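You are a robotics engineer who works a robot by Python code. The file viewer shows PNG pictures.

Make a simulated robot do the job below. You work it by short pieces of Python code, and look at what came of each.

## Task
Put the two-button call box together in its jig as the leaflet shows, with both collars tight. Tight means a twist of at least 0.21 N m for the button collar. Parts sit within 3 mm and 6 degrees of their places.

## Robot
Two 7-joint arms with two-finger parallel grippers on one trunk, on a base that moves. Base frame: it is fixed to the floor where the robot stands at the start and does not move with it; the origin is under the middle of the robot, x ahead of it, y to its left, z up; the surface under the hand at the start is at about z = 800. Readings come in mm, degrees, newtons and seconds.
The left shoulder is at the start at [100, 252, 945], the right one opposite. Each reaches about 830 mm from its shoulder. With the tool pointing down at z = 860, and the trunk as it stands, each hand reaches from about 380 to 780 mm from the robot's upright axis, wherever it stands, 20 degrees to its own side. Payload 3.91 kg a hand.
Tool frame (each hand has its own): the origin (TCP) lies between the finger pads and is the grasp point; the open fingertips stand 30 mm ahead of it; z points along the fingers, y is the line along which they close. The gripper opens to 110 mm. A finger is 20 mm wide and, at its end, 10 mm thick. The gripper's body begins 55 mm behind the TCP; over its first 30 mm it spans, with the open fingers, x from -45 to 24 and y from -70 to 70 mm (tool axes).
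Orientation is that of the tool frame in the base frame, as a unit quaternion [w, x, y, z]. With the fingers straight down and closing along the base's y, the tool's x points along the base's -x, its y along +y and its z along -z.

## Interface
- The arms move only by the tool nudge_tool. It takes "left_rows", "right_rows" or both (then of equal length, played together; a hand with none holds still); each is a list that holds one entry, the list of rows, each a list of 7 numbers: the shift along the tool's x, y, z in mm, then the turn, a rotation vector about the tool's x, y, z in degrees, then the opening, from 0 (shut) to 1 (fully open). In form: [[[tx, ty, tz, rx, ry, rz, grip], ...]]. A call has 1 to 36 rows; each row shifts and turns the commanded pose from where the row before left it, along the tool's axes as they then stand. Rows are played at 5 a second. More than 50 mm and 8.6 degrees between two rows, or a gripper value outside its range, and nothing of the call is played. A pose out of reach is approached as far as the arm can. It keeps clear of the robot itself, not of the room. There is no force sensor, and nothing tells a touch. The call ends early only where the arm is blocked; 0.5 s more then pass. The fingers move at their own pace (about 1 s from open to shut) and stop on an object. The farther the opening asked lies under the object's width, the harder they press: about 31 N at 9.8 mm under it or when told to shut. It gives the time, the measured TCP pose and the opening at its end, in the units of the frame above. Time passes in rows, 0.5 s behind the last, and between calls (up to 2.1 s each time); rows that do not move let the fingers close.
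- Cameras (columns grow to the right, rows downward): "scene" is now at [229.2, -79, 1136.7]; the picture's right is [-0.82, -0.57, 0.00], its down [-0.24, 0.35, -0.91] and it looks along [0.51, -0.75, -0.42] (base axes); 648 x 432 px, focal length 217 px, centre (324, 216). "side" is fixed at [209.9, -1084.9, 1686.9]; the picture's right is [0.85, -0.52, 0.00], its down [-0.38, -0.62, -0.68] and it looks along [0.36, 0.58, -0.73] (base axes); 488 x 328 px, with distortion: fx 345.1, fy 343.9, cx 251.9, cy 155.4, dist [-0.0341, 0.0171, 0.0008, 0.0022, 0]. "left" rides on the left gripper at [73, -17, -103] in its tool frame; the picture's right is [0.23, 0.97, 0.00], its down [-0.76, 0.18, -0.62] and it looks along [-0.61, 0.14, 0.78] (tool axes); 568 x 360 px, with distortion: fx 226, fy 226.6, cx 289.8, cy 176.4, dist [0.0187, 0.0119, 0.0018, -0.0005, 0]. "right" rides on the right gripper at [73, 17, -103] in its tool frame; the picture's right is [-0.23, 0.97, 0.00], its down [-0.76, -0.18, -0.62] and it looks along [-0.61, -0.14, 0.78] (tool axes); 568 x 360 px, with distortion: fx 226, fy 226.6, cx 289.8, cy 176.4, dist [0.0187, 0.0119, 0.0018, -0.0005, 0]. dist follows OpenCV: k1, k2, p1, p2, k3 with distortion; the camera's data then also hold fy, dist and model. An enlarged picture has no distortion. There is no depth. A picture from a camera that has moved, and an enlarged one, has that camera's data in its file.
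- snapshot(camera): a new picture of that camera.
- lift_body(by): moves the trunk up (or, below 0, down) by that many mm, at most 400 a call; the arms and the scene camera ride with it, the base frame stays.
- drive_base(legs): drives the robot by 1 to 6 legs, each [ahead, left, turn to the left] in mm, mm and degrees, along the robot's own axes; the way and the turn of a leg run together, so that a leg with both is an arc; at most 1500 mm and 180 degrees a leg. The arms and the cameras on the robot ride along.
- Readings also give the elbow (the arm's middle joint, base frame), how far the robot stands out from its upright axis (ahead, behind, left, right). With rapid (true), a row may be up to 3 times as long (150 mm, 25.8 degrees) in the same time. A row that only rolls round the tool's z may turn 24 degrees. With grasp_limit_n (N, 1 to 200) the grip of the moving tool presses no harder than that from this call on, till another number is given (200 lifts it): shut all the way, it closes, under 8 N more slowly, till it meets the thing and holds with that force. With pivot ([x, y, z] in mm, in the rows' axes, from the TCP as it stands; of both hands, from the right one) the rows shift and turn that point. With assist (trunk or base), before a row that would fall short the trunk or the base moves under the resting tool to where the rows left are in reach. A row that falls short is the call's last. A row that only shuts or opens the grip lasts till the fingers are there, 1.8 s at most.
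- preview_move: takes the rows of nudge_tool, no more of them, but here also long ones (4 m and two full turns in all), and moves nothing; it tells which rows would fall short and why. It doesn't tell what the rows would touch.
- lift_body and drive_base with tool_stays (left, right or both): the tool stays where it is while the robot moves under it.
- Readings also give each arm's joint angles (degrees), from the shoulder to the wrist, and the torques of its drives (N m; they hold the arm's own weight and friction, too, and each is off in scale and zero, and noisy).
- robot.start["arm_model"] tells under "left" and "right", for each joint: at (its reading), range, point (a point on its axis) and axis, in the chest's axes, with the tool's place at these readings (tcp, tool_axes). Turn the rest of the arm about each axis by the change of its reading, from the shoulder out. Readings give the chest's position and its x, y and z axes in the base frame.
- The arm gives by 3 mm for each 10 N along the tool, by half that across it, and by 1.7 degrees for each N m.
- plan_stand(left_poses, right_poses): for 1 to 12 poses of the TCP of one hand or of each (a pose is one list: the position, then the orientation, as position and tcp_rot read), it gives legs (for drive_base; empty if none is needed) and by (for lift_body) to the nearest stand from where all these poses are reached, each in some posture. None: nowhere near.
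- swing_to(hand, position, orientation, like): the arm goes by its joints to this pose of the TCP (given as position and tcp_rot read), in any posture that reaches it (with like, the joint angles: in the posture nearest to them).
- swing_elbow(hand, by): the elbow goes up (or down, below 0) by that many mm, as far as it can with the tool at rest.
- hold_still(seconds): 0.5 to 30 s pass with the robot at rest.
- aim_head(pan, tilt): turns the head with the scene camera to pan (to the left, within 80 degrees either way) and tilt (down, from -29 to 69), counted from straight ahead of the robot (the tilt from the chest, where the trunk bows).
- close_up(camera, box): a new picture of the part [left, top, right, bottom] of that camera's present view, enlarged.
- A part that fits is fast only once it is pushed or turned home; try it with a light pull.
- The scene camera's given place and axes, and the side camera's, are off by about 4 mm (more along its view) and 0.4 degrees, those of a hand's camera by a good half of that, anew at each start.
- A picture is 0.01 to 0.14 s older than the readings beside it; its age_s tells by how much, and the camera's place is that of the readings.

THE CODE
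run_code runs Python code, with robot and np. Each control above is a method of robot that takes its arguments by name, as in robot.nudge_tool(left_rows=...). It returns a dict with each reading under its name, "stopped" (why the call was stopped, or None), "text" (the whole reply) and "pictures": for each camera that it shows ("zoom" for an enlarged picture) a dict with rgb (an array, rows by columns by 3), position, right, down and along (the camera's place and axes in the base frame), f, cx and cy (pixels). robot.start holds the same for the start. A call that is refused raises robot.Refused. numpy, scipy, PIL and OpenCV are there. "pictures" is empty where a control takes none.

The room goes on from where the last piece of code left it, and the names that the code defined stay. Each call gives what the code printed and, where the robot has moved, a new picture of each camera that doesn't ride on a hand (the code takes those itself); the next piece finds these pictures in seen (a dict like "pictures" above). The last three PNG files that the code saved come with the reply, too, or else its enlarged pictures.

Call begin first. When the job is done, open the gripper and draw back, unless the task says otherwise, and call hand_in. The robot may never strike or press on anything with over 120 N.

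Request:
begin()

```text
The code runs in /workdir/runs/start0.
time_s: 0.0
left_position: [428.8, -52.3, 1116.3]
left_tcp_rot: [0.0, 0.0, 1.0, 0.001]
left_opening: 110.1
left_joint angles: [168.2, -2.7, -76.0, 63.4, 123.4, -115.2, 78.8]
left_joint torques: [17.24, 2.33, 6.32, -3.06, 0.39, 0.05, -0.15]
left_elbow: [350.9, 209.2, 1159.8]
right_position: [269.9, -419.4, 1139.8]
right_tcp_rot: [0.001, 0.0, 1.0, 0.001]
right_opening: 110.0
right_joint angles: [67.3, 137.4, 8.7, 101.1, 145.3, -115.2, 15.5]
right_joint torques: [1.11, 8.52, 3.9, -4.67, 0.02, -0.01, -0.07]
right_elbow: [10.0, -475.9, 1175.8]
trunk travel left (down, up): [-204.0, 310.0]
robot x, y, heading: [4.2, 0.7, 0.3]
stands out: [474.0, 324.0, 310.0, 549.0]
chest position: [84.8, 0.4, 957.7]
chest axes: [[0.7799, 0.0, -0.6258], [0.0, 1.0, 0.0], [0.6258, 0.0, 0.7799]]
head pan, tilt: [-55.4, 24.9]
at 0 s; pictures: scene, side
```

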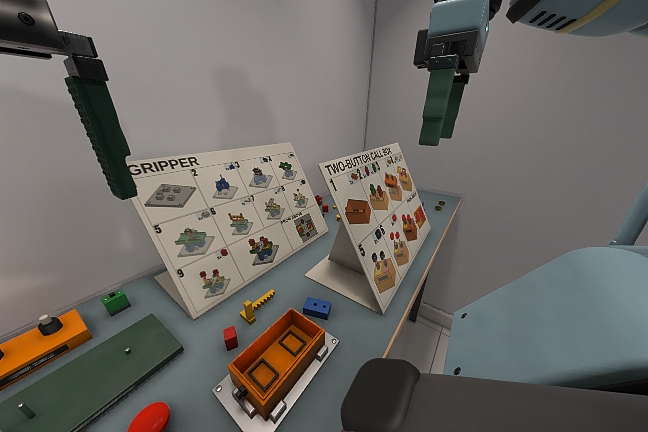

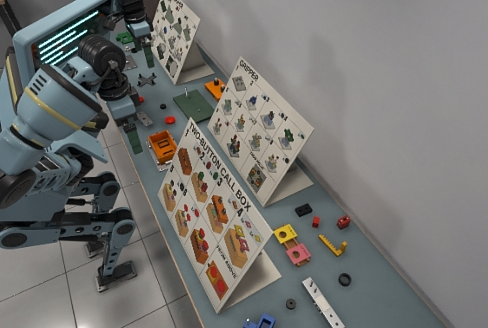

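```python
from PIL import Image
print(robot.start.keys())
print(robot.start["arm_model"])
r=robot.close_up(camera="side", box=[150,110,290,320])
r=robot.close_up(camera="scene", box=[310,130,440,320])
for c in ["left","right"]:
    s=robot.snapshot(camera=c)
    print(s['text'])
    Image.fromarray(s['pictures'][c]['rgb']).save(f"{c}.png")
```

```text
dict_keys(['stopped', 'text', 'time_s', 'left_position', 'left_tcp_rot', 'left_opening', 'left_joint angles', 'left_joint torques', 'left_elbow', 'right_position', 'right_tcp_rot', 'right_opening', 'right_joint angles', 'right_joint torques', 'right_elbow', 'trunk travel left (down, up)', 'robot x, y, heading', 'stands out', 'chest position', 'chest axes', 'head pan, tilt', 'pictures', 'arm_model'])
{'left': {'at': [168.17, -2.69, -76.05, 63.41, 123.37, -115.18, 78.79], 'range': [[-66.0, 170.0], [-23.0, 147.0], [-147.0, 147.0], [2.0, 144.0], [-164.0, 164.0], [-115.0, 115.0], [-172.0, 172.0]], 'point': [[20.0, 182.0, 0.0], [20.0, 252.0, 0.0], [40.4, 247.3, 97.6], [80.8, 207.3, 325.5], [77.0, 131.8, 395.1], [50.3, -53.7, 487.4], [84.7, -53.7, 444.5]], 'axis': [[0.0, -1.0, 0.0], [-0.9788, 0.0, 0.205], [-0.2048, 0.0469, -0.9777], [0.9476, -0.2408, -0.21], [0.1277, 0.8879, -0.4419], [-0.7659, -0.1948, -0.6128], [-0.6246, -0.0006, 0.7809]], 'slides': [False, False, False, False, False, False, False], 'tcp': [169.0, -53.6, 339.1], 'tool_axes': [[-0.7809, -0.0005, -0.6246], [-0.0008, 1.0, 0.0002], [0.6246, 0.0006, -0.7809]]}, 'right': {'at': [67.31, 137.4, 8.73, 101.12, 145.32, -115.16, 15.47], 'range': [[-66.0, 170.0], [-23.0, 147.0], [-147.0, 147.0], [2.0, 144.0], [-164.0, 164.0], [-115.0, 115.0], [-172.0, 172.0]], 'point': [[20.0, -182.0, 0.0], [20.0, -252.0, 0.0], [-47.8, -319.6, 28.4], [-197.4, -473.9, 123.1], [-175.2, -469.6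, 223.3], [-89.1, -419.4, 406.9], [-54.6, -419.3, 364.1]], 'axis': [[0.0, -1.0, 0.0], [-0.3858, 0.0, -0.9226], [-0.6792, -0.6768, 0.284], [-0.6758, 0.7276, 0.118], [0.4121, 0.2402, 0.8789], [0.2079, -0.964, 0.166], [0.6276, 0.0013, -0.7785]], 'slides': [False, False, False, False, False, False, False], 'tcp': [30.1, -419.1, 259.0], 'tool_axes': [[-0.7785, 0.0007, -0.6276], [-0.0003, 1.0, 0.0015], [0.6276, 0.0013, -0.7785]]}}
taken
taken
at 0 s; pictures: left.png, right.png
```

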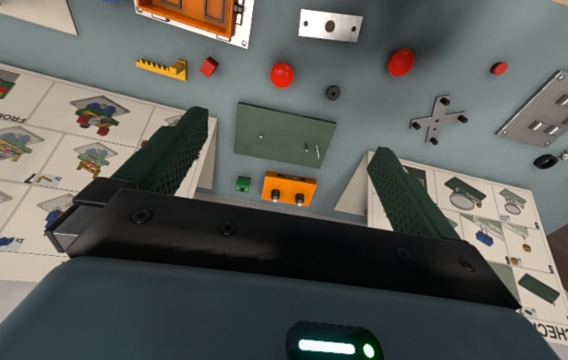

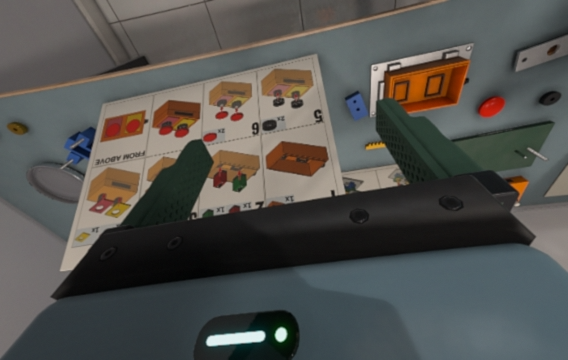

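```python
def cu(cam, box, name=None):
    r=robot.close_up(camera=cam, box=box)
    p=r['pictures']['zoom']
    Image.fromarray(p['rgb']).save(name or f"cu_{cam}.png")
    return p
p=cu("side",[150,110,290,320],"a.png"); print(p['rgb'].shape, {k:v for k,v in p.items() if k!='rgb'})
p=cu("scene",[310,130,440,320],"b.png")
p=cu("right",[60,50,350,260],"c.png")
```

```text
(327, 488, 3) {'position': array([  209.9, -1084.9,  1686.9]), 'right': array([ 0.8525, -0.5227,  0.    ]), 'down': array([-0.3817, -0.6226, -0.6831]), 'along': array([ 0.357 ,  0.5823, -0.7303]), 'f': 532.0, 'cx': 294.0, 'cy': 70.5, 'age_s': 0.03}
at 0 s; pictures: a.png, b.png, c.png
```

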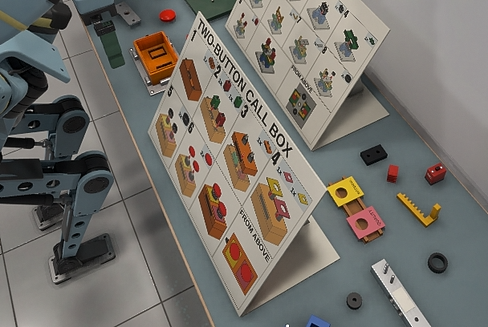

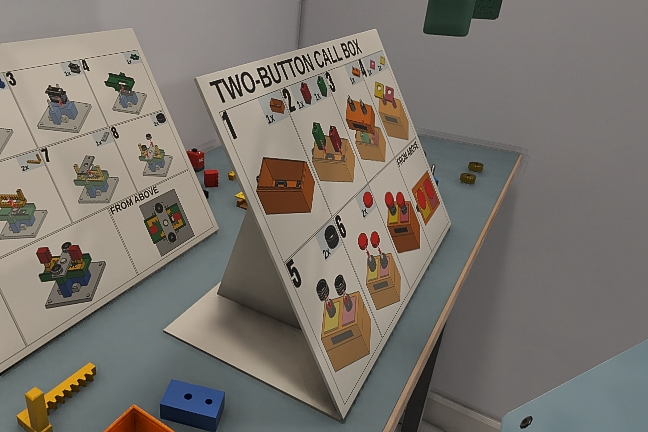

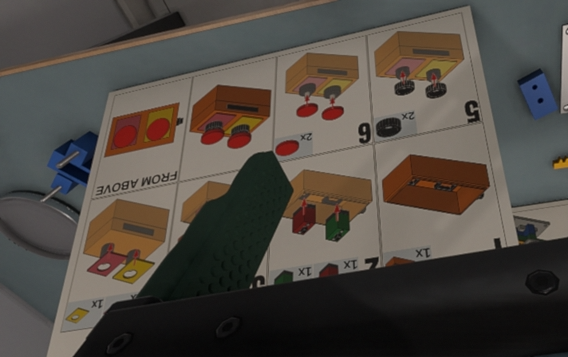

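```python
import cv2
from scipy.spatial.transform import Rotation as Rot
np.set_printoptions(precision=2, suppress=True, linewidth=150)
def q2R(q): return Rot.from_quat([q[1],q[2],q[3],q[0]]).as_matrix()
def R2q(R):
    q=Rot.from_matrix(R).as_quat(); return [float(q[3]),float(q[0]),float(q[1]),float(q[2])]
def save(p,name,scale=1,rot=False):
    im=Image.fromarray(p['rgb'] if isinstance(p,dict) else p)
    if scale!=1: im=im.resize((int(im.width*scale),int(im.height*scale)),Image.LANCZOS)
    if rot: im=im.rotate(180)
    im.save(name)
def snap(cam,name=None,scale=1,rot=False):
    r=robot.snapshot(camera=cam); p=r['pictures'][cam]
    if name: save(p,name,scale,rot)
    return p
def cu(cam, box, name=None,scale=1,rot=False):
    r=robot.close_up(camera=cam, box=[int(b) for b in box])
    p=r['pictures']['zoom']
    if name: save(p,name,scale,rot)
    return p
def ray(p,u,v):
    if p.get('dist') is not None:
        K=np.array([[p['f'],0,p['cx']],[0,p.get('fy',p['f']),p['cy']],[0,0,1.]])
        x,y=cv2.undistortPoints(np.array([[[u,v]]],float),K,np.array(p['dist'],float))[0,0]
    else:
        x,y=(u-p['cx'])/p['f'],(v-p['cy'])/p.get('fy',p['f'])
    d=np.array(p['right'])*x+np.array(p['down'])*y+np.array(p['along'])
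    return np.array(p['position'],float), d/np.linalg.norm(d)
def hit(p,u,v,z):
    o,d=ray(p,u,v); return o+d*(z-o[2])/d[2]
def proj(p,P):
    P=np.atleast_2d(np.array(P,float))-np.array(p['position'])
    c=np.stack([P@np.array(p['right']),P@np.array(p['down']),P@np.array(p['along'])],1)
    K=np.array([[p['f'],0,p['cx']],[0,p.get('fy',p['f']),p['cy']],[0,0,1.]])
    d=np.array(p['dist'],float) if p.get('dist') is not None else np.zeros(5)
    uv=cv2.projectPoints(c,np.zeros(3),np.zeros(3),K,d)[0][:,0]
    return uv if len(uv)>1 else uv[0]
def tri(obs):
    A=np.zeros((3,3));b=np.zeros(3);rs=[]
    for p,u,v in obs:
        o,d=ray(p,u,v);M=np.eye(3)-np.outer(d,d);A+=M;b+=M@o;rs.append((o,M))
    X=np.linalg.solve(A,b)
    return X,[round(float(np.linalg.norm(M@(X-o))),2) for o,M in rs]
r=robot.aim_head(pan=0,tilt=25)
print(r['text'], r['pictures'].keys())
p0=snap('scene','a.png',1.5); print({k:v for k,v in p0.items() if k!='rgb'})
r=robot.aim_head(pan=45,tilt=25)
p1=snap('scene','b.png',1.5)
p=snap('left'); print({k:v for k,v in p.items() if k!='rgb'})
```

```text
time_s: 2.2
left_position: [428.8, -52.3, 1116.3]
left_tcp_rot: [0.0, 0.0, 1.0, 0.001]
left_opening: 110.1
left_joint angles: [168.2, -2.7, -76.0, 63.4, 123.4, -115.2, 78.8]
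left_joint torques: [14.76, 4.9, 5.65, -5.19, 0.35, -0.01, -0.08]
left_elbow: [350.9, 209.2, 1159.8]
right_position: [269.9, -419.4, 1139.9]
right_tcp_rot: [0.001, 0.0, 1.0, 0.001]
right_opening: 110.0
right_joint angles: [67.3, 137.4, 8.7, 101.1, 145.3, -115.2, 15.5]
right_joint torques: [1.07, 8.5, 3.85, -4.72, 0.02, -0.03, -0.05]
right_elbow: [10.0, -475.9, 1175.8]
trunk travel left (down, up): [-204.0, 310.0]
robot x, y, heading: [4.2, 0.7, 0.3]
stands out: [474.0, 324.0, 310.0, 549.0]
chest position: [84.8, 0.4, 957.7]
chest axes: [[0.7799, 0.0, -0.6258], [0.0, 1.0, 0.0], [0.6258, 0.0, 0.7799]]
head pan, tilt: [0.1, 24.9] dict_keys([])
{'position': array([ 269.6,    0.1, 1137.1]), 'right': array([ 0., -1.,  0.]), 'down': array([-0.42, -0.  , -0.91]), 'along': array([ 0.91,  0.  , -0.42]), 'f': 217.2, 'cx': 324.0, 'cy': 216.0, 'age_s': 0.031}
{'position': array([ 358. ,  -70.5, 1217.5]), 'right': array([-0.23,  0.97,  0.  ]), 'down': array([0.76, 0.18, 0.62]), 'along': array([ 0.61,  0.14, -0.78]), 'f': 226.0, 'cx': 289.8, 'cy': 176.4, 'fy': 226.6, 'dist': array([ 0.02,  0.01,  0.  , -0.  ,  0.  ]), 'model': 'radial', 'age_s': 0.029}
at 3 s; pictures: scene, side, a.png, b.png
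```

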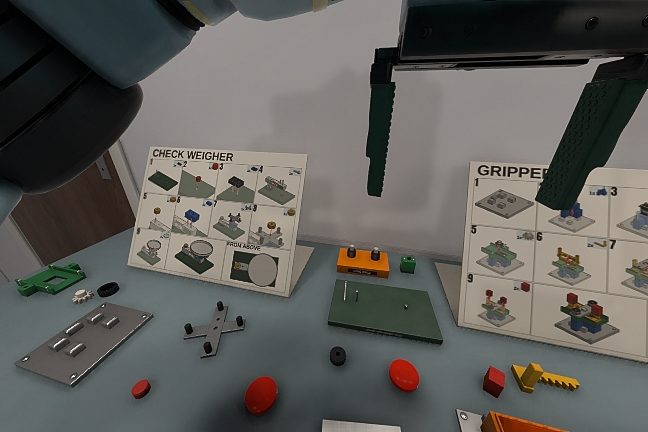

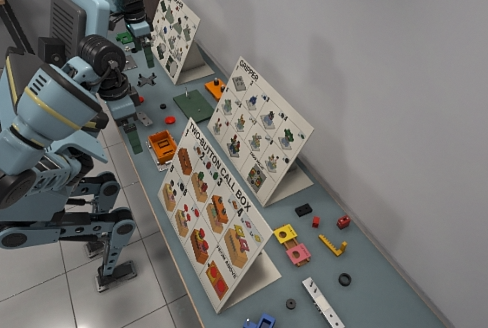

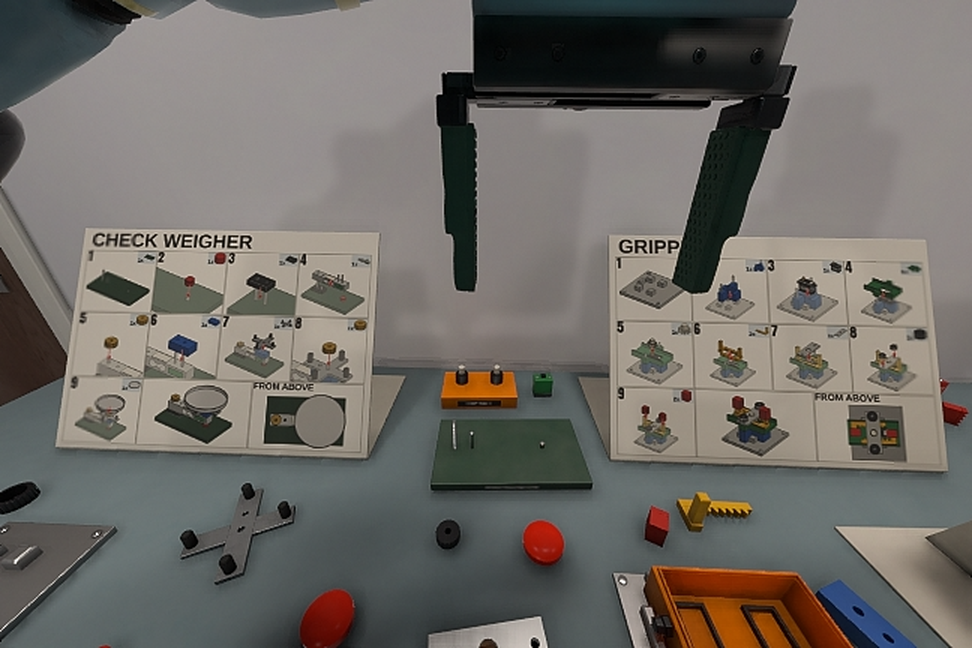

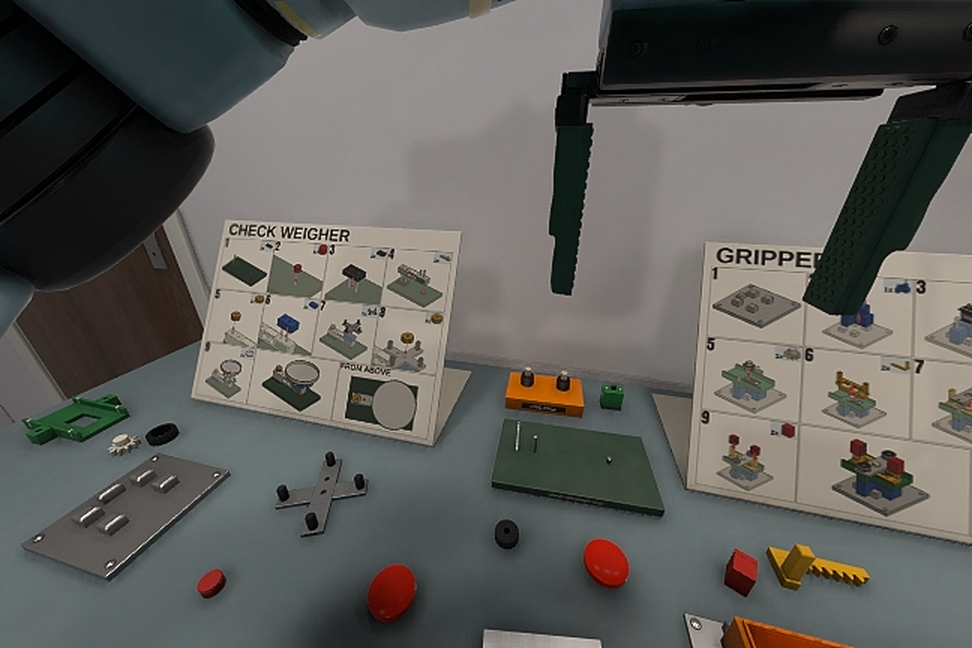

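```python
print(r['head pan, tilt'], r['stopped'])
S0=robot.start['pictures']['scene']; D0=robot.start['pictures']['side']
for n,a,b in [('TL',(319,163),(191,117)),('TR',(398,143),(271,230)),('BL',(383,314),(158,195)),('BR',(431,228),(217,313))]:
    print(n,tri([(S0,*a),(D0,*b)]))
for n,uv in dict(yellow=(285,234),pink=(298,254),red=(343,222),collar=(345,280),box=(163,146),cap=(170,120)).items():
    print(n,hit(D0,*uv,805))
for n,uv in dict(lid=(480,388),green=(542,383),cap1=(543,542),cap2=(327,618),collar=(18,496)).items():
    print(n,hit(p0,uv[0]/1.5,uv[1]/1.5,815))
r=robot.aim_head(pan=-15,tilt=60)
print(r['head pan, tilt'])
```

```text
[11.7, 24.9] None
TL (array([ 445.87, -377.29, 1064.62]), [0.94, 0.94])
TR (array([ 439.56, -786.08, 1059.25]), [0.15, 0.15])
BL (array([ 299.34, -374.38,  807.38]), [2.63, 2.63])
BR (array([ 293.08, -790.09,  804.12]), [3.94, 3.94])
yellow [ 559.47 -697.23  805.  ]
pink [ 553.79 -767.38  805.  ]
red [ 729.41 -754.33  805.  ]
collar [ 614.25 -891.74  805.  ]
box [ 392.1 -174.4  805. ]
cap [468.31 -53.95 805.  ]
lid [712.12  10.72 815.  ]
green [726.36 -93.65 815.  ]
cap1 [465.35 -54.38 815.  ]
cap2 [406.13 127.11 815.  ]
collar [513.56 514.41 815.  ]
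[10.3, 26.7]
at 4 s; pictures: scene, side
```

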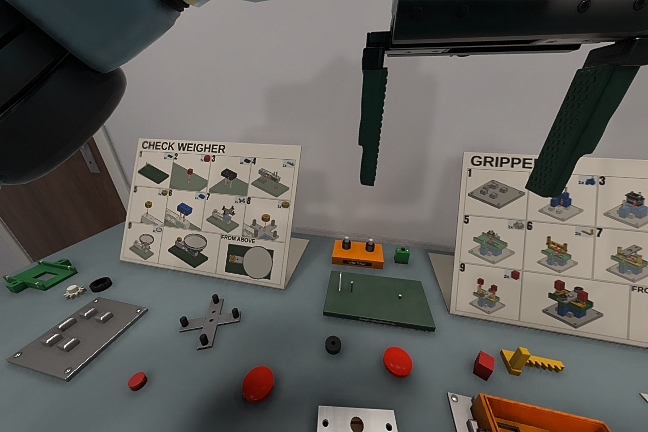

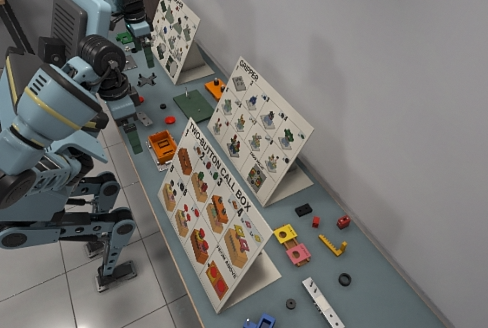

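```python
print(r['text'][-400:])
ST={'r':r}
GR={'left':1.0,'right':1.0}
def upd(r):
    if 'left_position' in r: ST['r']=r
    return r
def pose(h):
    r=ST['r']; return np.array(r[h+'_position'],float), q2R(r[h+'_tcp_rot'])
def Rdown(yaw=0,pitch=0,roll=0):
    # fingers down; yaw about base z ; pitch>0 : fingers lean toward the tool's -x (away from camera side)
    R0=np.array([[-1,0,0],[0,1,0],[0,0,-1.]])
    return Rot.from_euler('z',yaw,degrees=True).as_matrix()@R0@Rot.from_euler('y',-pitch,degrees=True).as_matrix()@Rot.from_euler('x',roll,degrees=True).as_matrix()
def mkrows(p0,R0,p1,R1,g,step=30,astep=7,n=None):
    rv=Rot.from_matrix(R0.T@R1).as_rotvec()
    ang=np.degrees(np.linalg.norm(rv))
    if n is None: n=max(1,int(np.ceil(max(np.linalg.norm(p1-p0)/step,ang/astep)-1e-6)))
    rows=[];R=R0.copy();d=(p1-p0)/n;dR=Rot.from_rotvec(rv/n).as_matrix()
    for i in range(n):
        rows.append([float(x) for x in list(R.T@d)+list(np.degrees(rv/n))]+[float(g)]);R=R@dR
    return rows
def status(h=None):
    r=ST['r']
    for hh in ([h] if h else ['left','right']):
        p,R=pose(hh)
        print(hh,'pos',p,'z',R[:,2].round(3),'y',R[:,1].round(3),'open',r[hh+'_opening'],'\n   q',r[hh+'_joint angles'],'tq',r[hh+'_joint torques'])
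    print('   t',r['time_s'],'base',r['robot x, y, heading'],'trunk',r['trunk travel left (down, up)'],'stopped',r['stopped'])
def play(h,rows,**kw):
    for i in range(0,len(rows),36):
        r=upd(robot.nudge_tool(**{h+'_rows':[rows[i:i+36]]},**kw))
        if r['stopped']:
            print('STOPPED',r['stopped']);break
    GR[h]=rows[-1][6]
    return r
def pathrows(h,wps,g=None,step=30,astep=7):
    p,R=pose(h);rows=[]
    g=GR[h] if g is None else g
    for w in wps:
        p1=np.array(w[0],float) if w[0] is not None else p;R1=w[1] if w[1] is not None else R
        rows+=mkrows(p,R,p1,R1,g,step,astep);p,R=p1,R1
    return rows
def move(h,p1=None,R1=None,g=None,step=30,astep=7,**kw):
    return play(h,pathrows(h,[(p1,R1)],g,step,astep),**kw)
def prev(h,wps):
    rows=pathrows(h,wps,step=50,astep=8.5)
    if len(rows)>36: rows=pathrows(h,wps,step=100,astep=20)
    r=robot.preview_move(**{h+'_rows':[rows]}); print(len(rows),r['text']); return r
def grip(h,g,**kw):
    return play(h,[[0,0,0,0,0,0,float(g)]],**kw)
prev('left',[([430,200,1130],Rdown(0))])
prev('right',[([170,-580,1130],Rdown(0))])
```

```text
3, -115.2, 15.5]
right_joint torques: [1.19, 8.42, 3.9, -4.69, 0.01, -0.03, -0.04]
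right_elbow: [10.0, -475.9, 1175.8]
trunk travel left (down, up): [-204.0, 310.0]
robot x, y, heading: [4.2, 0.7, 0.3]
stands out: [474.0, 324.0, 310.0, 549.0]
chest position: [84.8, 0.4, 957.7]
chest axes: [[0.7799, 0.0, -0.6258], [0.0, 1.0, 0.0], [0.6258, 0.0, 0.7799]]
head pan, tilt: [10.3, 26.7]
cut short: leg 1
6 left hand would fall short: row 4, 5, 6 (row 4: joint 1, 6 at its end (1 is at the shoulder); short by 42.0 mm and 0.0 degrees; another posture of the arm reaches the last pose; with assist the robot looks for a place from which the rows are in reach)
4 right hand would fall short: row 4 (row 4: joint 2, 6 at its end (1 is at the shoulder); short by 48.0 mm and 0.0 degrees; the last pose is in reach with the trunk moved by 50.0 mm; with assist the robot looks for a place from which the rows are in reach)
at 4 s; pictures: scene, side
```

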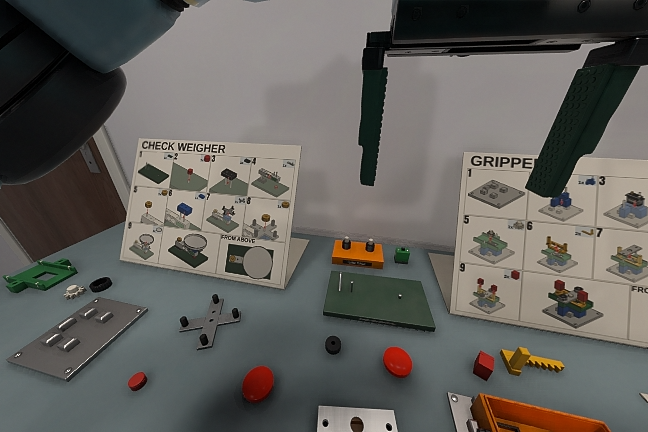

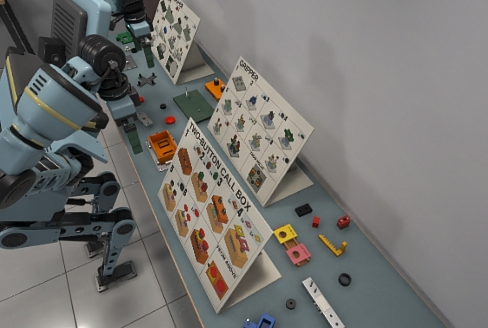

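```python
from scipy.optimize import least_squares
AM=robot.start['arm_model']
def chest(r=None):
    r=r or ST['r']; return np.array(r['chest position'],float), np.array(r['chest axes'],float).T
def fk(h,q,ch=None,all=False):
    m=AM[h];R=np.eye(3);t=np.zeros(3);pts=[]
    for i in range(7):
        a=np.array(m['axis'][i]);a=a/np.linalg.norm(a);pt=np.array(m['point'][i])
        pts.append(R@pt+t)
        Ri=Rot.from_rotvec(a*np.radians(q[i]-m['at'][i])).as_matrix()
        t=t+R@(pt-Ri@pt);R=R@Ri
    p=R@np.array(m['tcp'])+t;Rt=R@np.array(m['tool_axes']).T
    cp,cR=ch or chest()
    if all: return cp+cR@p,cR@Rt,[cp+cR@x for x in pts]
    return cp+cR@p,cR@Rt
for h in ['left','right']:
    p,R,pts=fk(h,ST['r'][h+'_joint angles'],all=True);print(p,R.round(2).tolist(),np.array(pts))
def ik(h,p,R,q0=None,ch=None,w=0.02):
    rg=np.array(AM[h]['range']);mid=rg.mean(1);half=(rg[:,1]-rg[:,0])/2
    q0=np.clip(np.array(q0 if q0 is not None else ST['r'][h+'_joint angles'],float),rg[:,0]+.5,rg[:,1]-.5)
    def f(q):
        pp,RR=fk(h,q,ch)
        return np.r_[pp-p,np.degrees(Rot.from_matrix(R.T@RR).as_rotvec())*3,w*100*((q-mid)/half)**3]
    s=least_squares(f,q0,bounds=(rg[:,0],rg[:,1]))
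    e=f(s.x);return s.x,np.linalg.norm(e[:6])
def iks(h,p,R,n=12,ch=None):
    rg=np.array(AM[h]['range']);rng=np.random.default_rng(0);out=[]
    for i in range(n):
        q,e=ik(h,np.array(p,float),R,rng.uniform(rg[:,0],rg[:,1]),ch)
        if e<2 and not any(np.abs(q-o).max()<8 for o in out): out.append(q)
    for q in out:
        print(q.round(0),'margin',np.minimum(q-rg[:,0],rg[:,1]-q).min().round(0),'elbow',fk(h,q,ch,True)[2][3].round(0))
    return out
print('L');iks('left',[450,250,1000],Rdown(0))
print('R');iks('right',[420,-200,880],Rdown(0))
```

```text
[ 428.45  -53.28 1116.76] [[-1.0, 0.0, -0.0], [0.0, 1.0, 0.0], [0.0, 0.0, -1.0]] [[ 100.4   182.4   945.18]
 [ 100.4   252.4   945.18]
 [ 177.35  247.68 1008.58]
 [ 351.38  207.65 1161.14]
 [ 391.9   132.16 1217.87]
 [ 428.7   -53.3  1306.7 ]
 [ 428.68  -53.32 1251.72]]
[ 270.31 -418.93 1140.81] [[-1.0, 0.0, 0.0], [0.0, 1.0, 0.0], [-0.0, 0.0, -1.0]] [[ 100.4  -181.6   945.18]
 [ 100.4  -251.6   945.18]
 [  65.3  -319.2  1009.77]
 [   7.93 -473.51 1177.25]
 [  87.97 -469.27 1241.48]
 [ 270.07 -419.2  1330.75]
 [ 270.14 -419.11 1275.78]]
L
[   5.  133.   62.  108.  -51.   95. -127.] margin 14.0 elbow [ 248.  478. 1143.]
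[ 155.   50.  -79.  108.  -62.  113. -115.] margin 2.0 elbow [ 309.  489. 1055.]
[ 155.   50.  -79.  108.  118. -113.   65.] margin 2.0 elbow [ 309.  489. 1055.]
[  4. 133.  63. 108. 128. -96.  53.] margin 14.0 elbow [ 250.  479. 1140.]
R
[  -9.  132.   66.  126.  -63.   82. -110.] margin 15.0 elbow [ 291. -479. 1100.]
[ 143.   50.  -82.  126.  -71.  100. -102.] margin 15.0 elbow [ 328. -488. 1008.]
[ 143.   50.  -81.  126.  109. -100.   78.] margin 15.0 elbow [ 329. -488. 1006.]
[-10. 132.  67. 126. 117. -83.  70.] margin 15.0 elbow [ 292. -480. 1096.]
at 4 s; pictures: none, as the robot has not moved
```

```python
r=upd(robot.lift_body(by=200,tool_stays='both'));print(r['text'])
```

```text
time_s: 7.8
left_position: [430.3, -53.8, 1115.5]
left_tcp_rot: [-0.001, 0.0, 1.0, 0.001]
left_opening: 110.1
left_joint angles: [140.8, 4.3, -89.9, 87.2, 114.2, -93.1, 83.6]
left_joint torques: [17.71, 2.47, 7.8, -4.82, 0.46, -0.08, -0.04]
left_elbow: [368.9, 249.0, 1275.4]
right_position: [271.4, -418.9, 1138.8]
right_tcp_rot: [0.001, 0.0, 1.0, 0.001]
right_opening: 110.0
right_joint angles: [61.9, 122.8, -12.3, 129.6, 127.5, -92.3, 26.6]
right_joint torques: [3.02, 9.67, 5.61, -4.24, 0.12, -0.11, -0.11]
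right_elbow: [-14.7, -534.2, 1298.8]
trunk travel left (down, up): [-404.0, 110.0]
robot x, y, heading: [4.2, 0.7, 0.3]
stands out: [475.0, 290.0, 317.0, 615.0]
chest position: [45.4, 0.3, 1148.5]
chest axes: [[0.8943, 0.0, -0.4474], [0.0, 1.0, 0.0], [0.4474, 0.0, 0.8943]]
head pan, tilt: [10.3, 26.7]
at 8 s; pictures: scene, side
```

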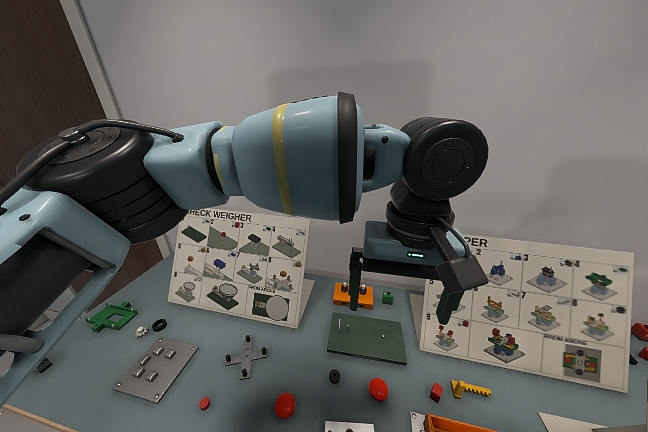

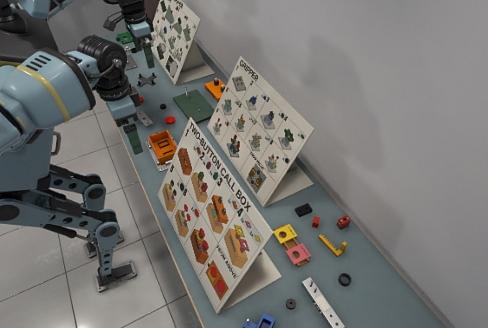

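```python
print(Rdown(0,45).round(2))
prev('left',[([430,280,1120],Rdown(0))])
prev('right',[([220,-590,1090],Rdown(0,40))])
```

```text
[[-0.71  0.    0.71]
 [ 0.    1.    0.  ]
 [-0.71  0.   -0.71]]
7 every row is in reach
5 every row is in reach
at 8 s; pictures: scene, side
```

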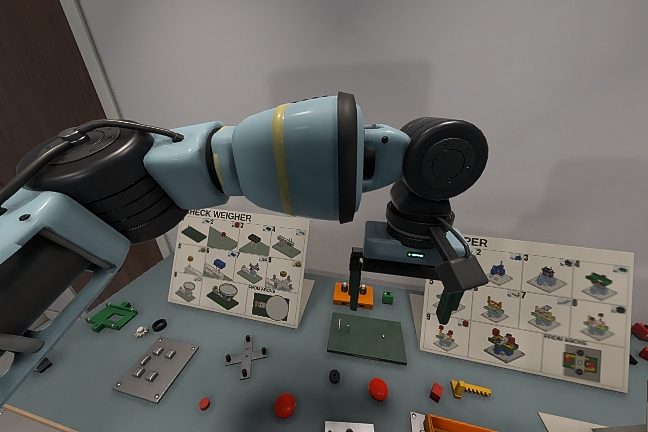

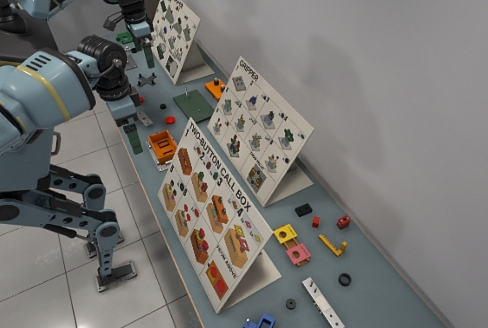

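```python
move('left',[430,280,1120],Rdown(0))
move('right',[240,-590,1090],Rdown(0,45))
status()
upd(robot.aim_head(pan=-10,tilt=50))
pr=snap('right','a.png',1.5,True)
```

```text
left pos [ 427.1  280.3 1120.1] z [ 0.  0. -1.] y [0. 1. 0.] open 110.1 
   q [141.5, 57.4, -89.9, 113.1, 111.1, -103.9, 58.3] tq [13.63, -3.88, 7.0, -4.29, 0.23, -0.04, -0.11]
right pos [ 240.  -589.7 1091. ] z [ 0.71 -0.   -0.7 ] y [0. 1. 0.] open 110.0 
   q [114.6, 140.9, -73.2, 124.7, 112.6, -58.4, -17.0] tq [-5.61, 0.6, 7.44, -1.26, 0.1, 0.64, 0.02]
   t 12.5 base [4.2, 0.7, 0.3] trunk [-404.0, 110.0] stopped None
at 14 s; pictures: scene, side, a.png
```

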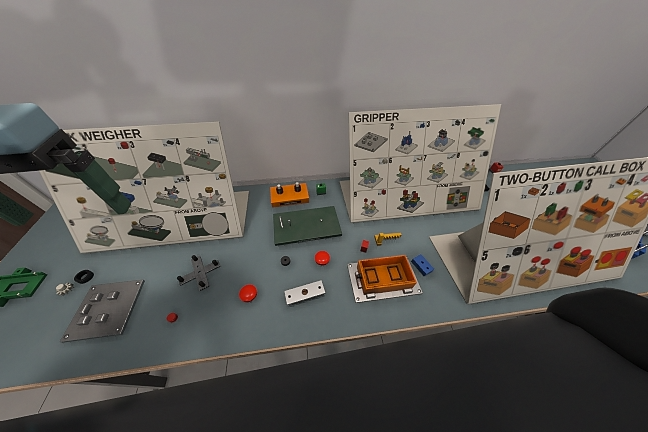

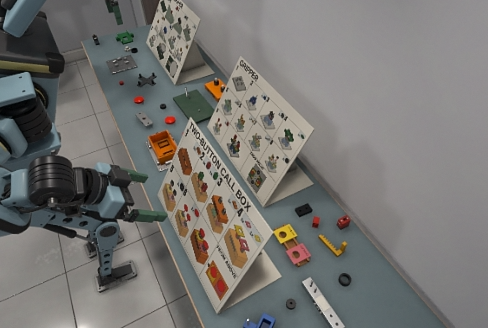

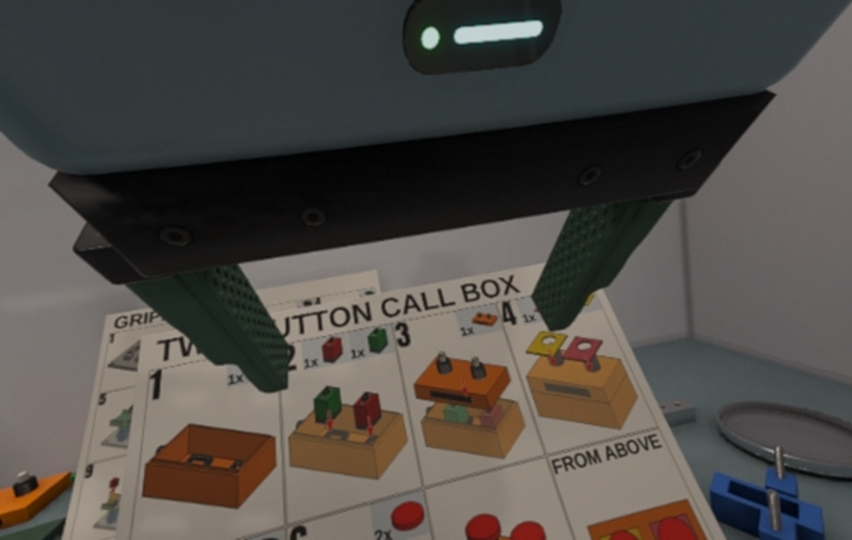

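```python
def rb(x0,y0,x1,y1,s=1.5): return [568-x1/s,360-y1/s,568-x0/s,360-y0/s]
cu('right',rb(130,350,300,520),'a.png',1.6,True)
cu('right',rb(270,325,430,490),'b.png',1.6,True)
cu('right',rb(390,290,660,470),'c.png',1.6,True)
```

```text
at 14 s; pictures: a.png, b.png, c.png
```

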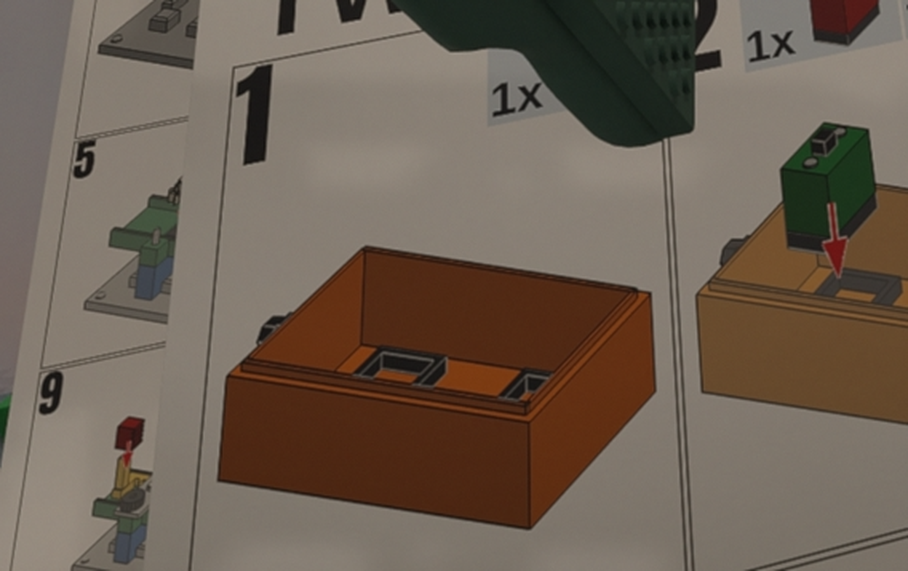

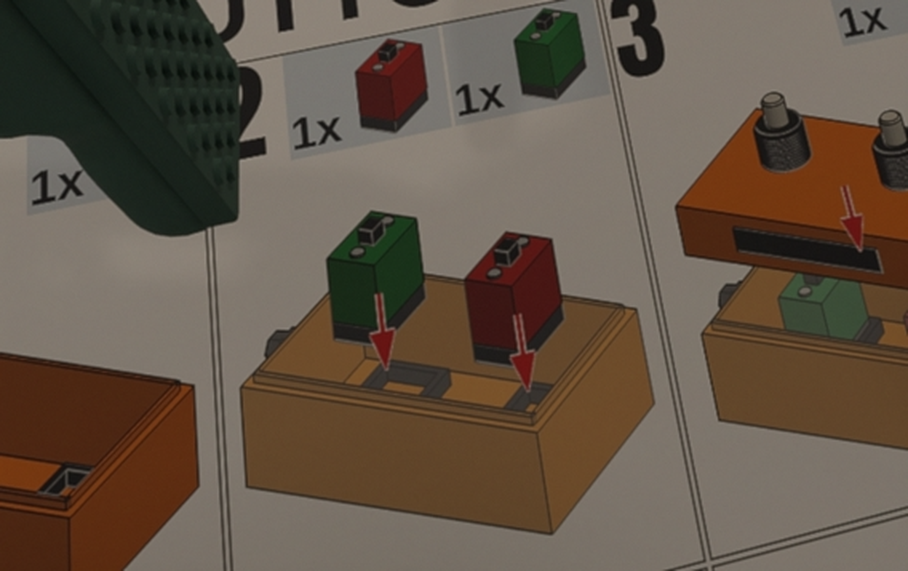

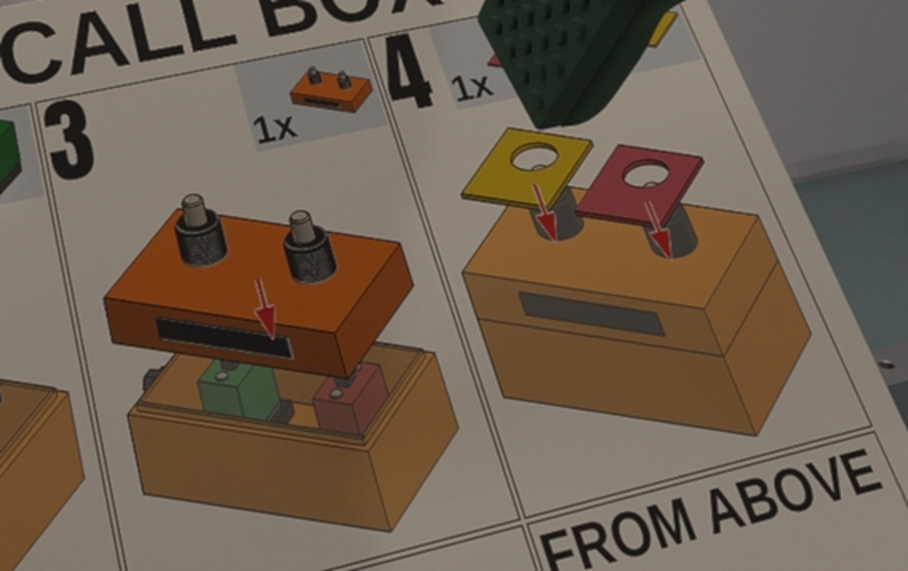

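```python
prev('right',[([230,-620,980],Rdown(0,45))])
move('right',[230,-620,980],Rdown(0,45)); status('right')
pr=snap('right','a.png',1.5,True)
```

```text
3 every row is in reach
right pos [ 230.2 -621.   978.9] z [ 0.71  0.   -0.7 ] y [-0.01  1.   -0.  ] open 110.0 
   q [121.2, 141.8, -95.8, 120.0, 106.1, -48.3, -30.0] tq [-5.87, -1.1, 7.96, 0.81, 0.21, 0.5, -0.01]
   t 15.0 base [4.2, 0.7, 0.3] trunk [-404.0, 110.0] stopped None
at 15 s; pictures: scene, side, a.png
```

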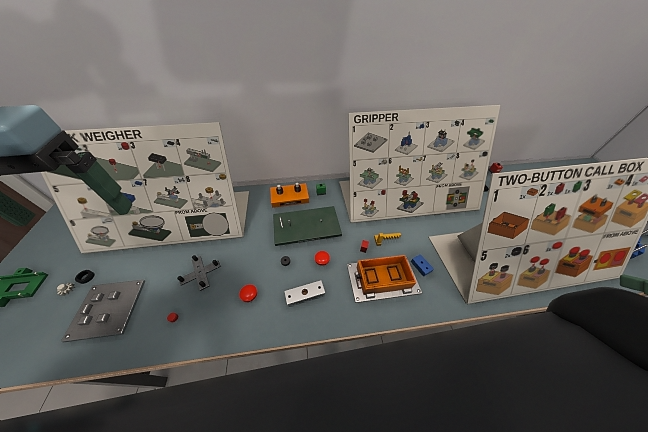

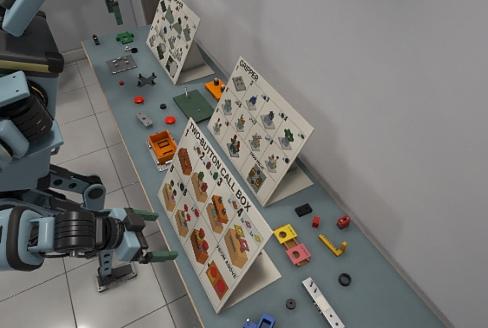

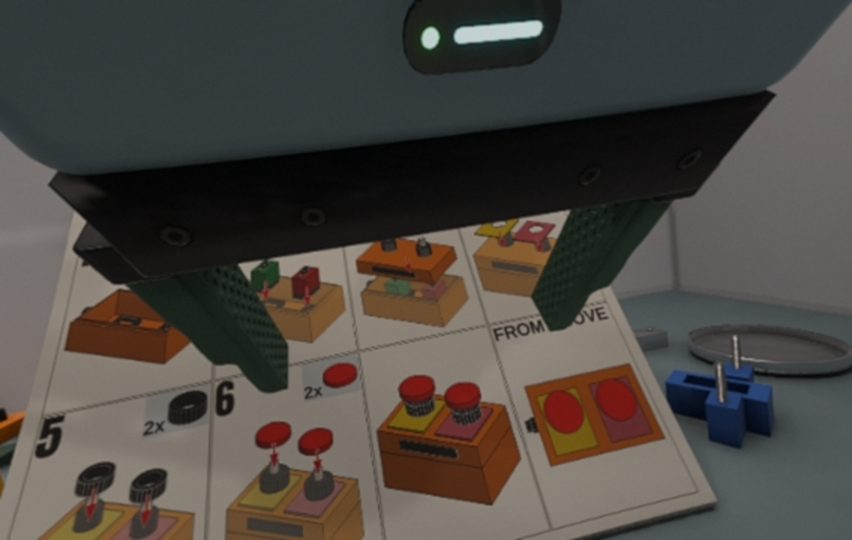

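```python
cu('right',rb(20,355,380,540),'a.png',1.8,True)
cu('right',rb(365,360,535,510),'b.png',1.6,True)
cu('right',rb(510,345,680,480),'c.png',1.6,True)
```

```text
at 15 s; pictures: a.png, b.png, c.png
```

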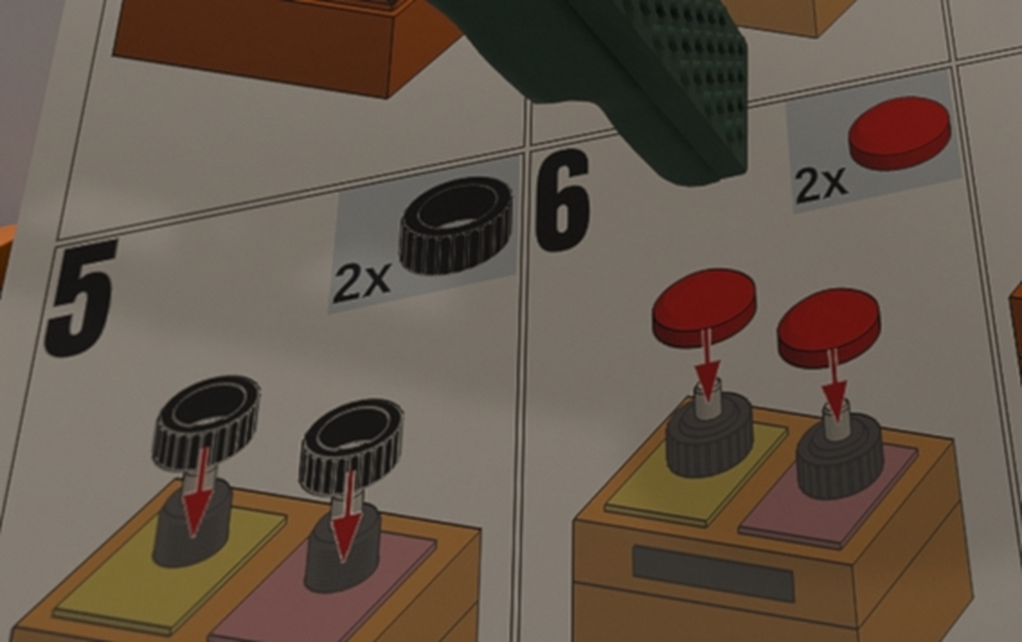

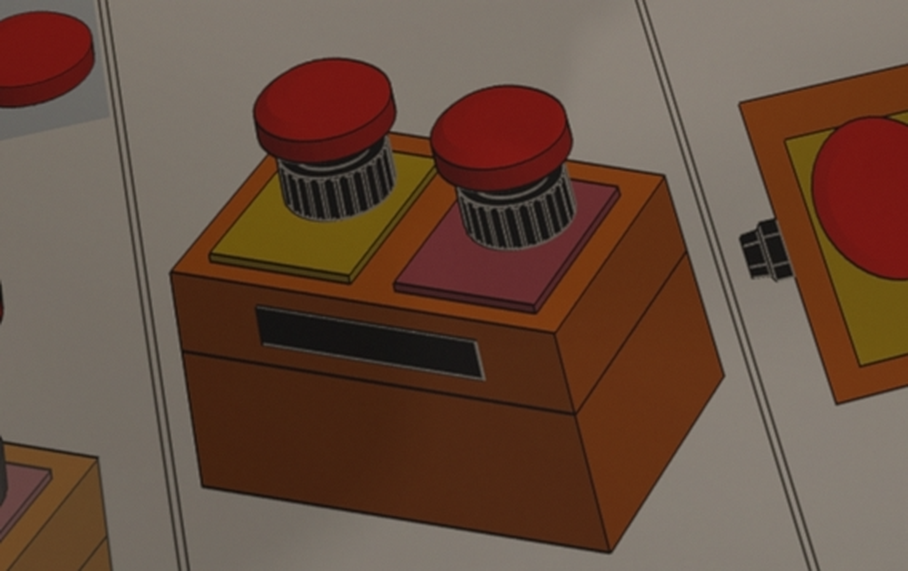

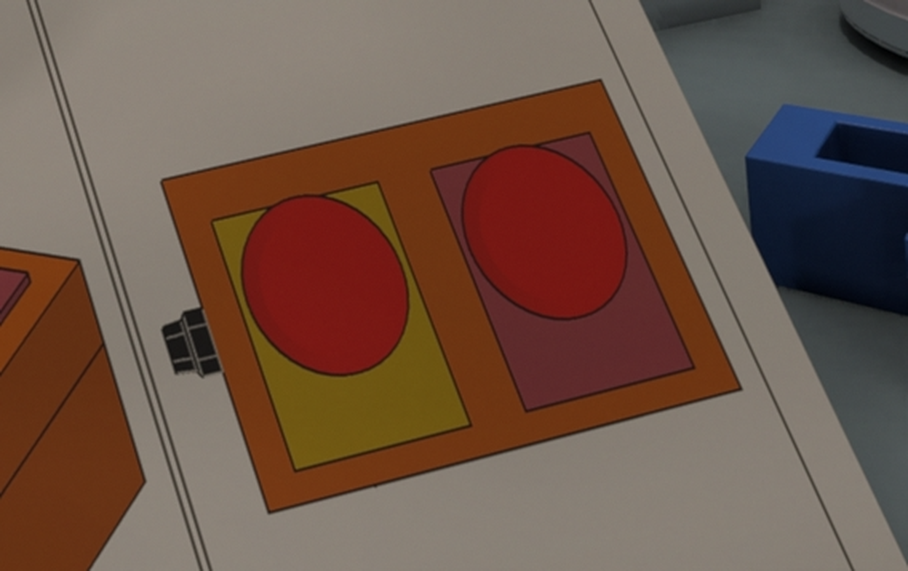

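```python
move('right',[240,-500,1120],Rdown(0,10)); status('right')
cu('scene',[335,235,440,310],'a.png',1.5)
cu('scene',[260,170,340,220],'b.png',1.5)
cu('side',[265,195,365,300],'c.png',2)
```

```text
right pos [ 240.8 -498.8 1119.9] z [ 0.17 -0.   -0.98] y [-0.  1. -0.] open 110.0 
   q [88.7, 128.2, -41.8, 128.9, 117.6, -88.4, 9.7] tq [-0.67, 6.21, 5.75, -3.1, 0.08, 0.25, -0.08]
   t 16.8 base [4.2, 0.7, 0.3] trunk [-404.0, 110.0] stopped None
at 17 s; pictures: scene, side, a.png, b.png, c.png
```

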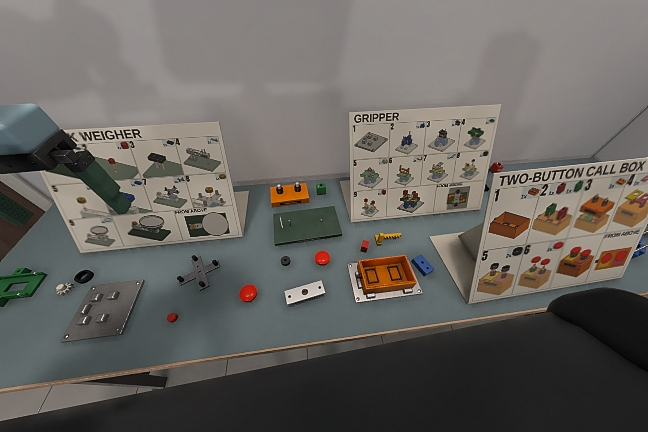

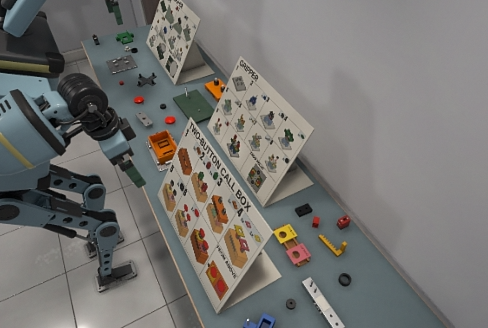

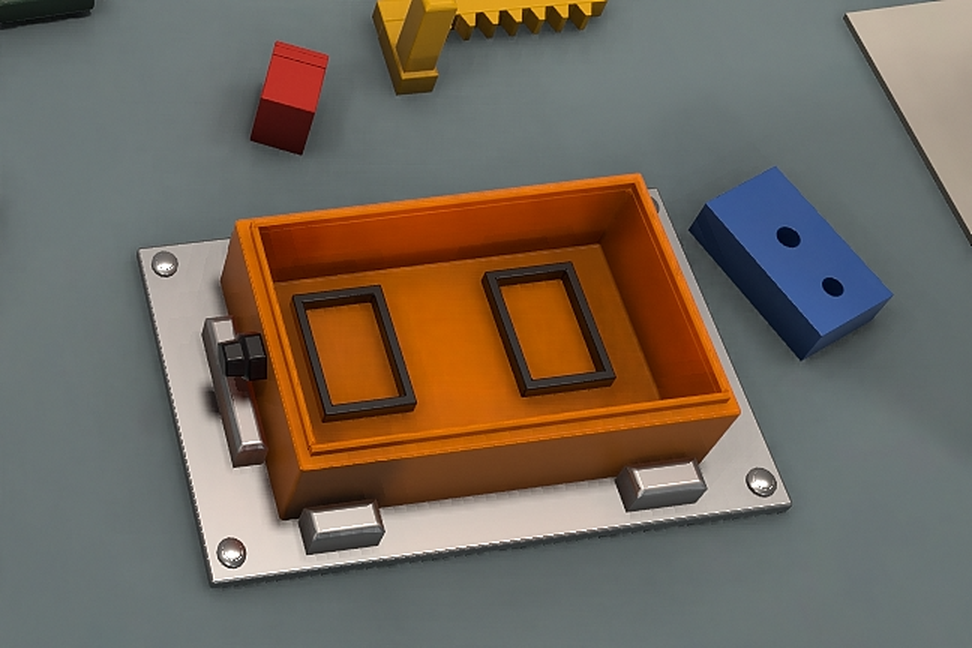

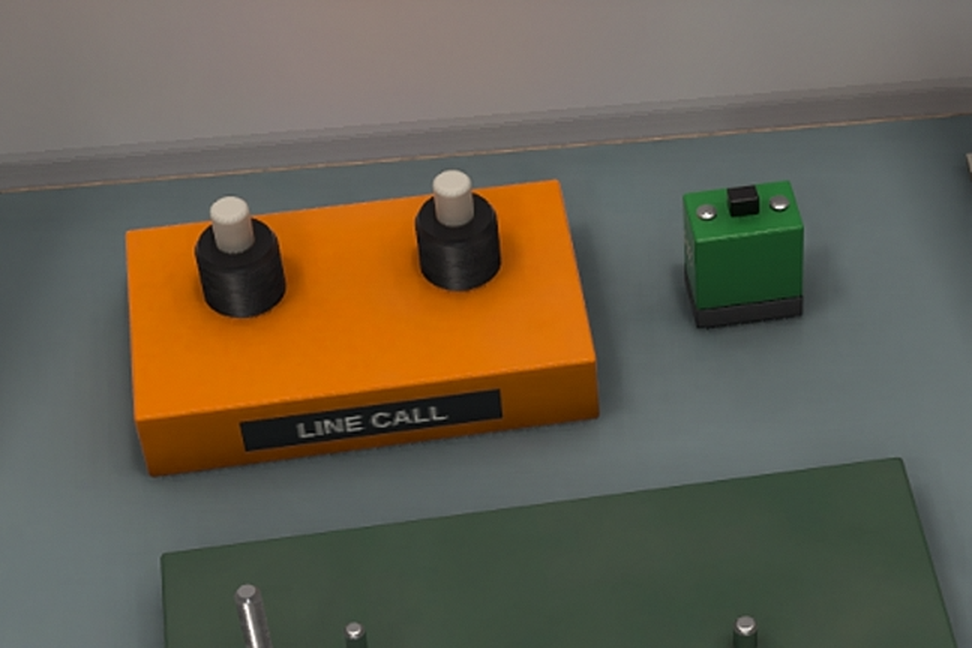

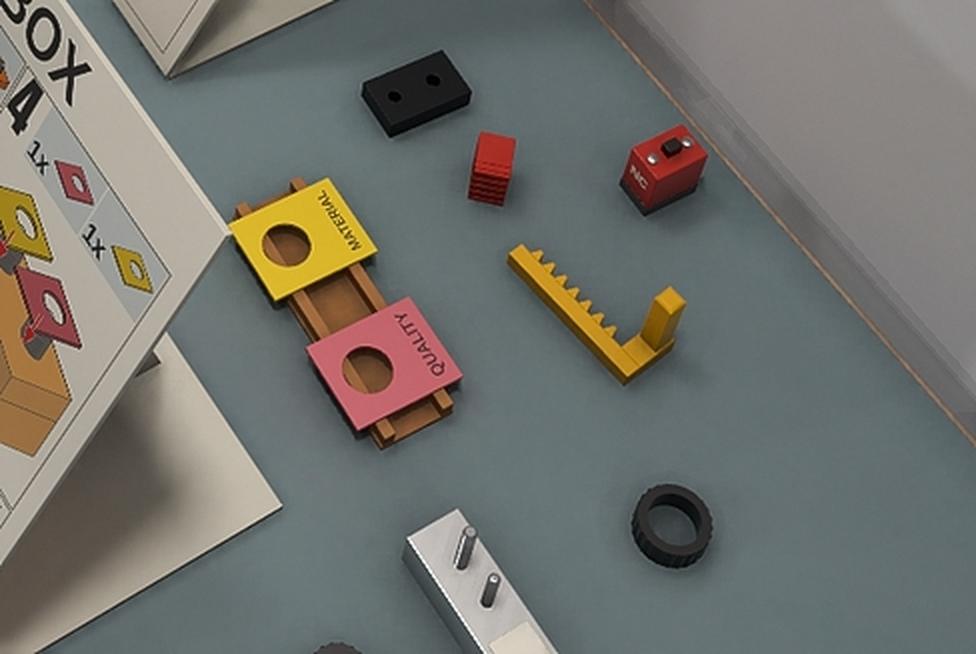

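```python
upd(robot.aim_head(pan=35,tilt=50));print(ST['r']['head pan, tilt'])
cu('scene',[60,140,420,380],'a.png',1.8)
upd(robot.aim_head(pan=-10,tilt=50))
cu('scene',[340,100,510,230],'b.png',1.5)
cu('side',[200,230,400,328],'c.png',2)
```

```text
[35.0, 50.0]
at 20 s; pictures: scene, side, a.png, b.png, c.png
```

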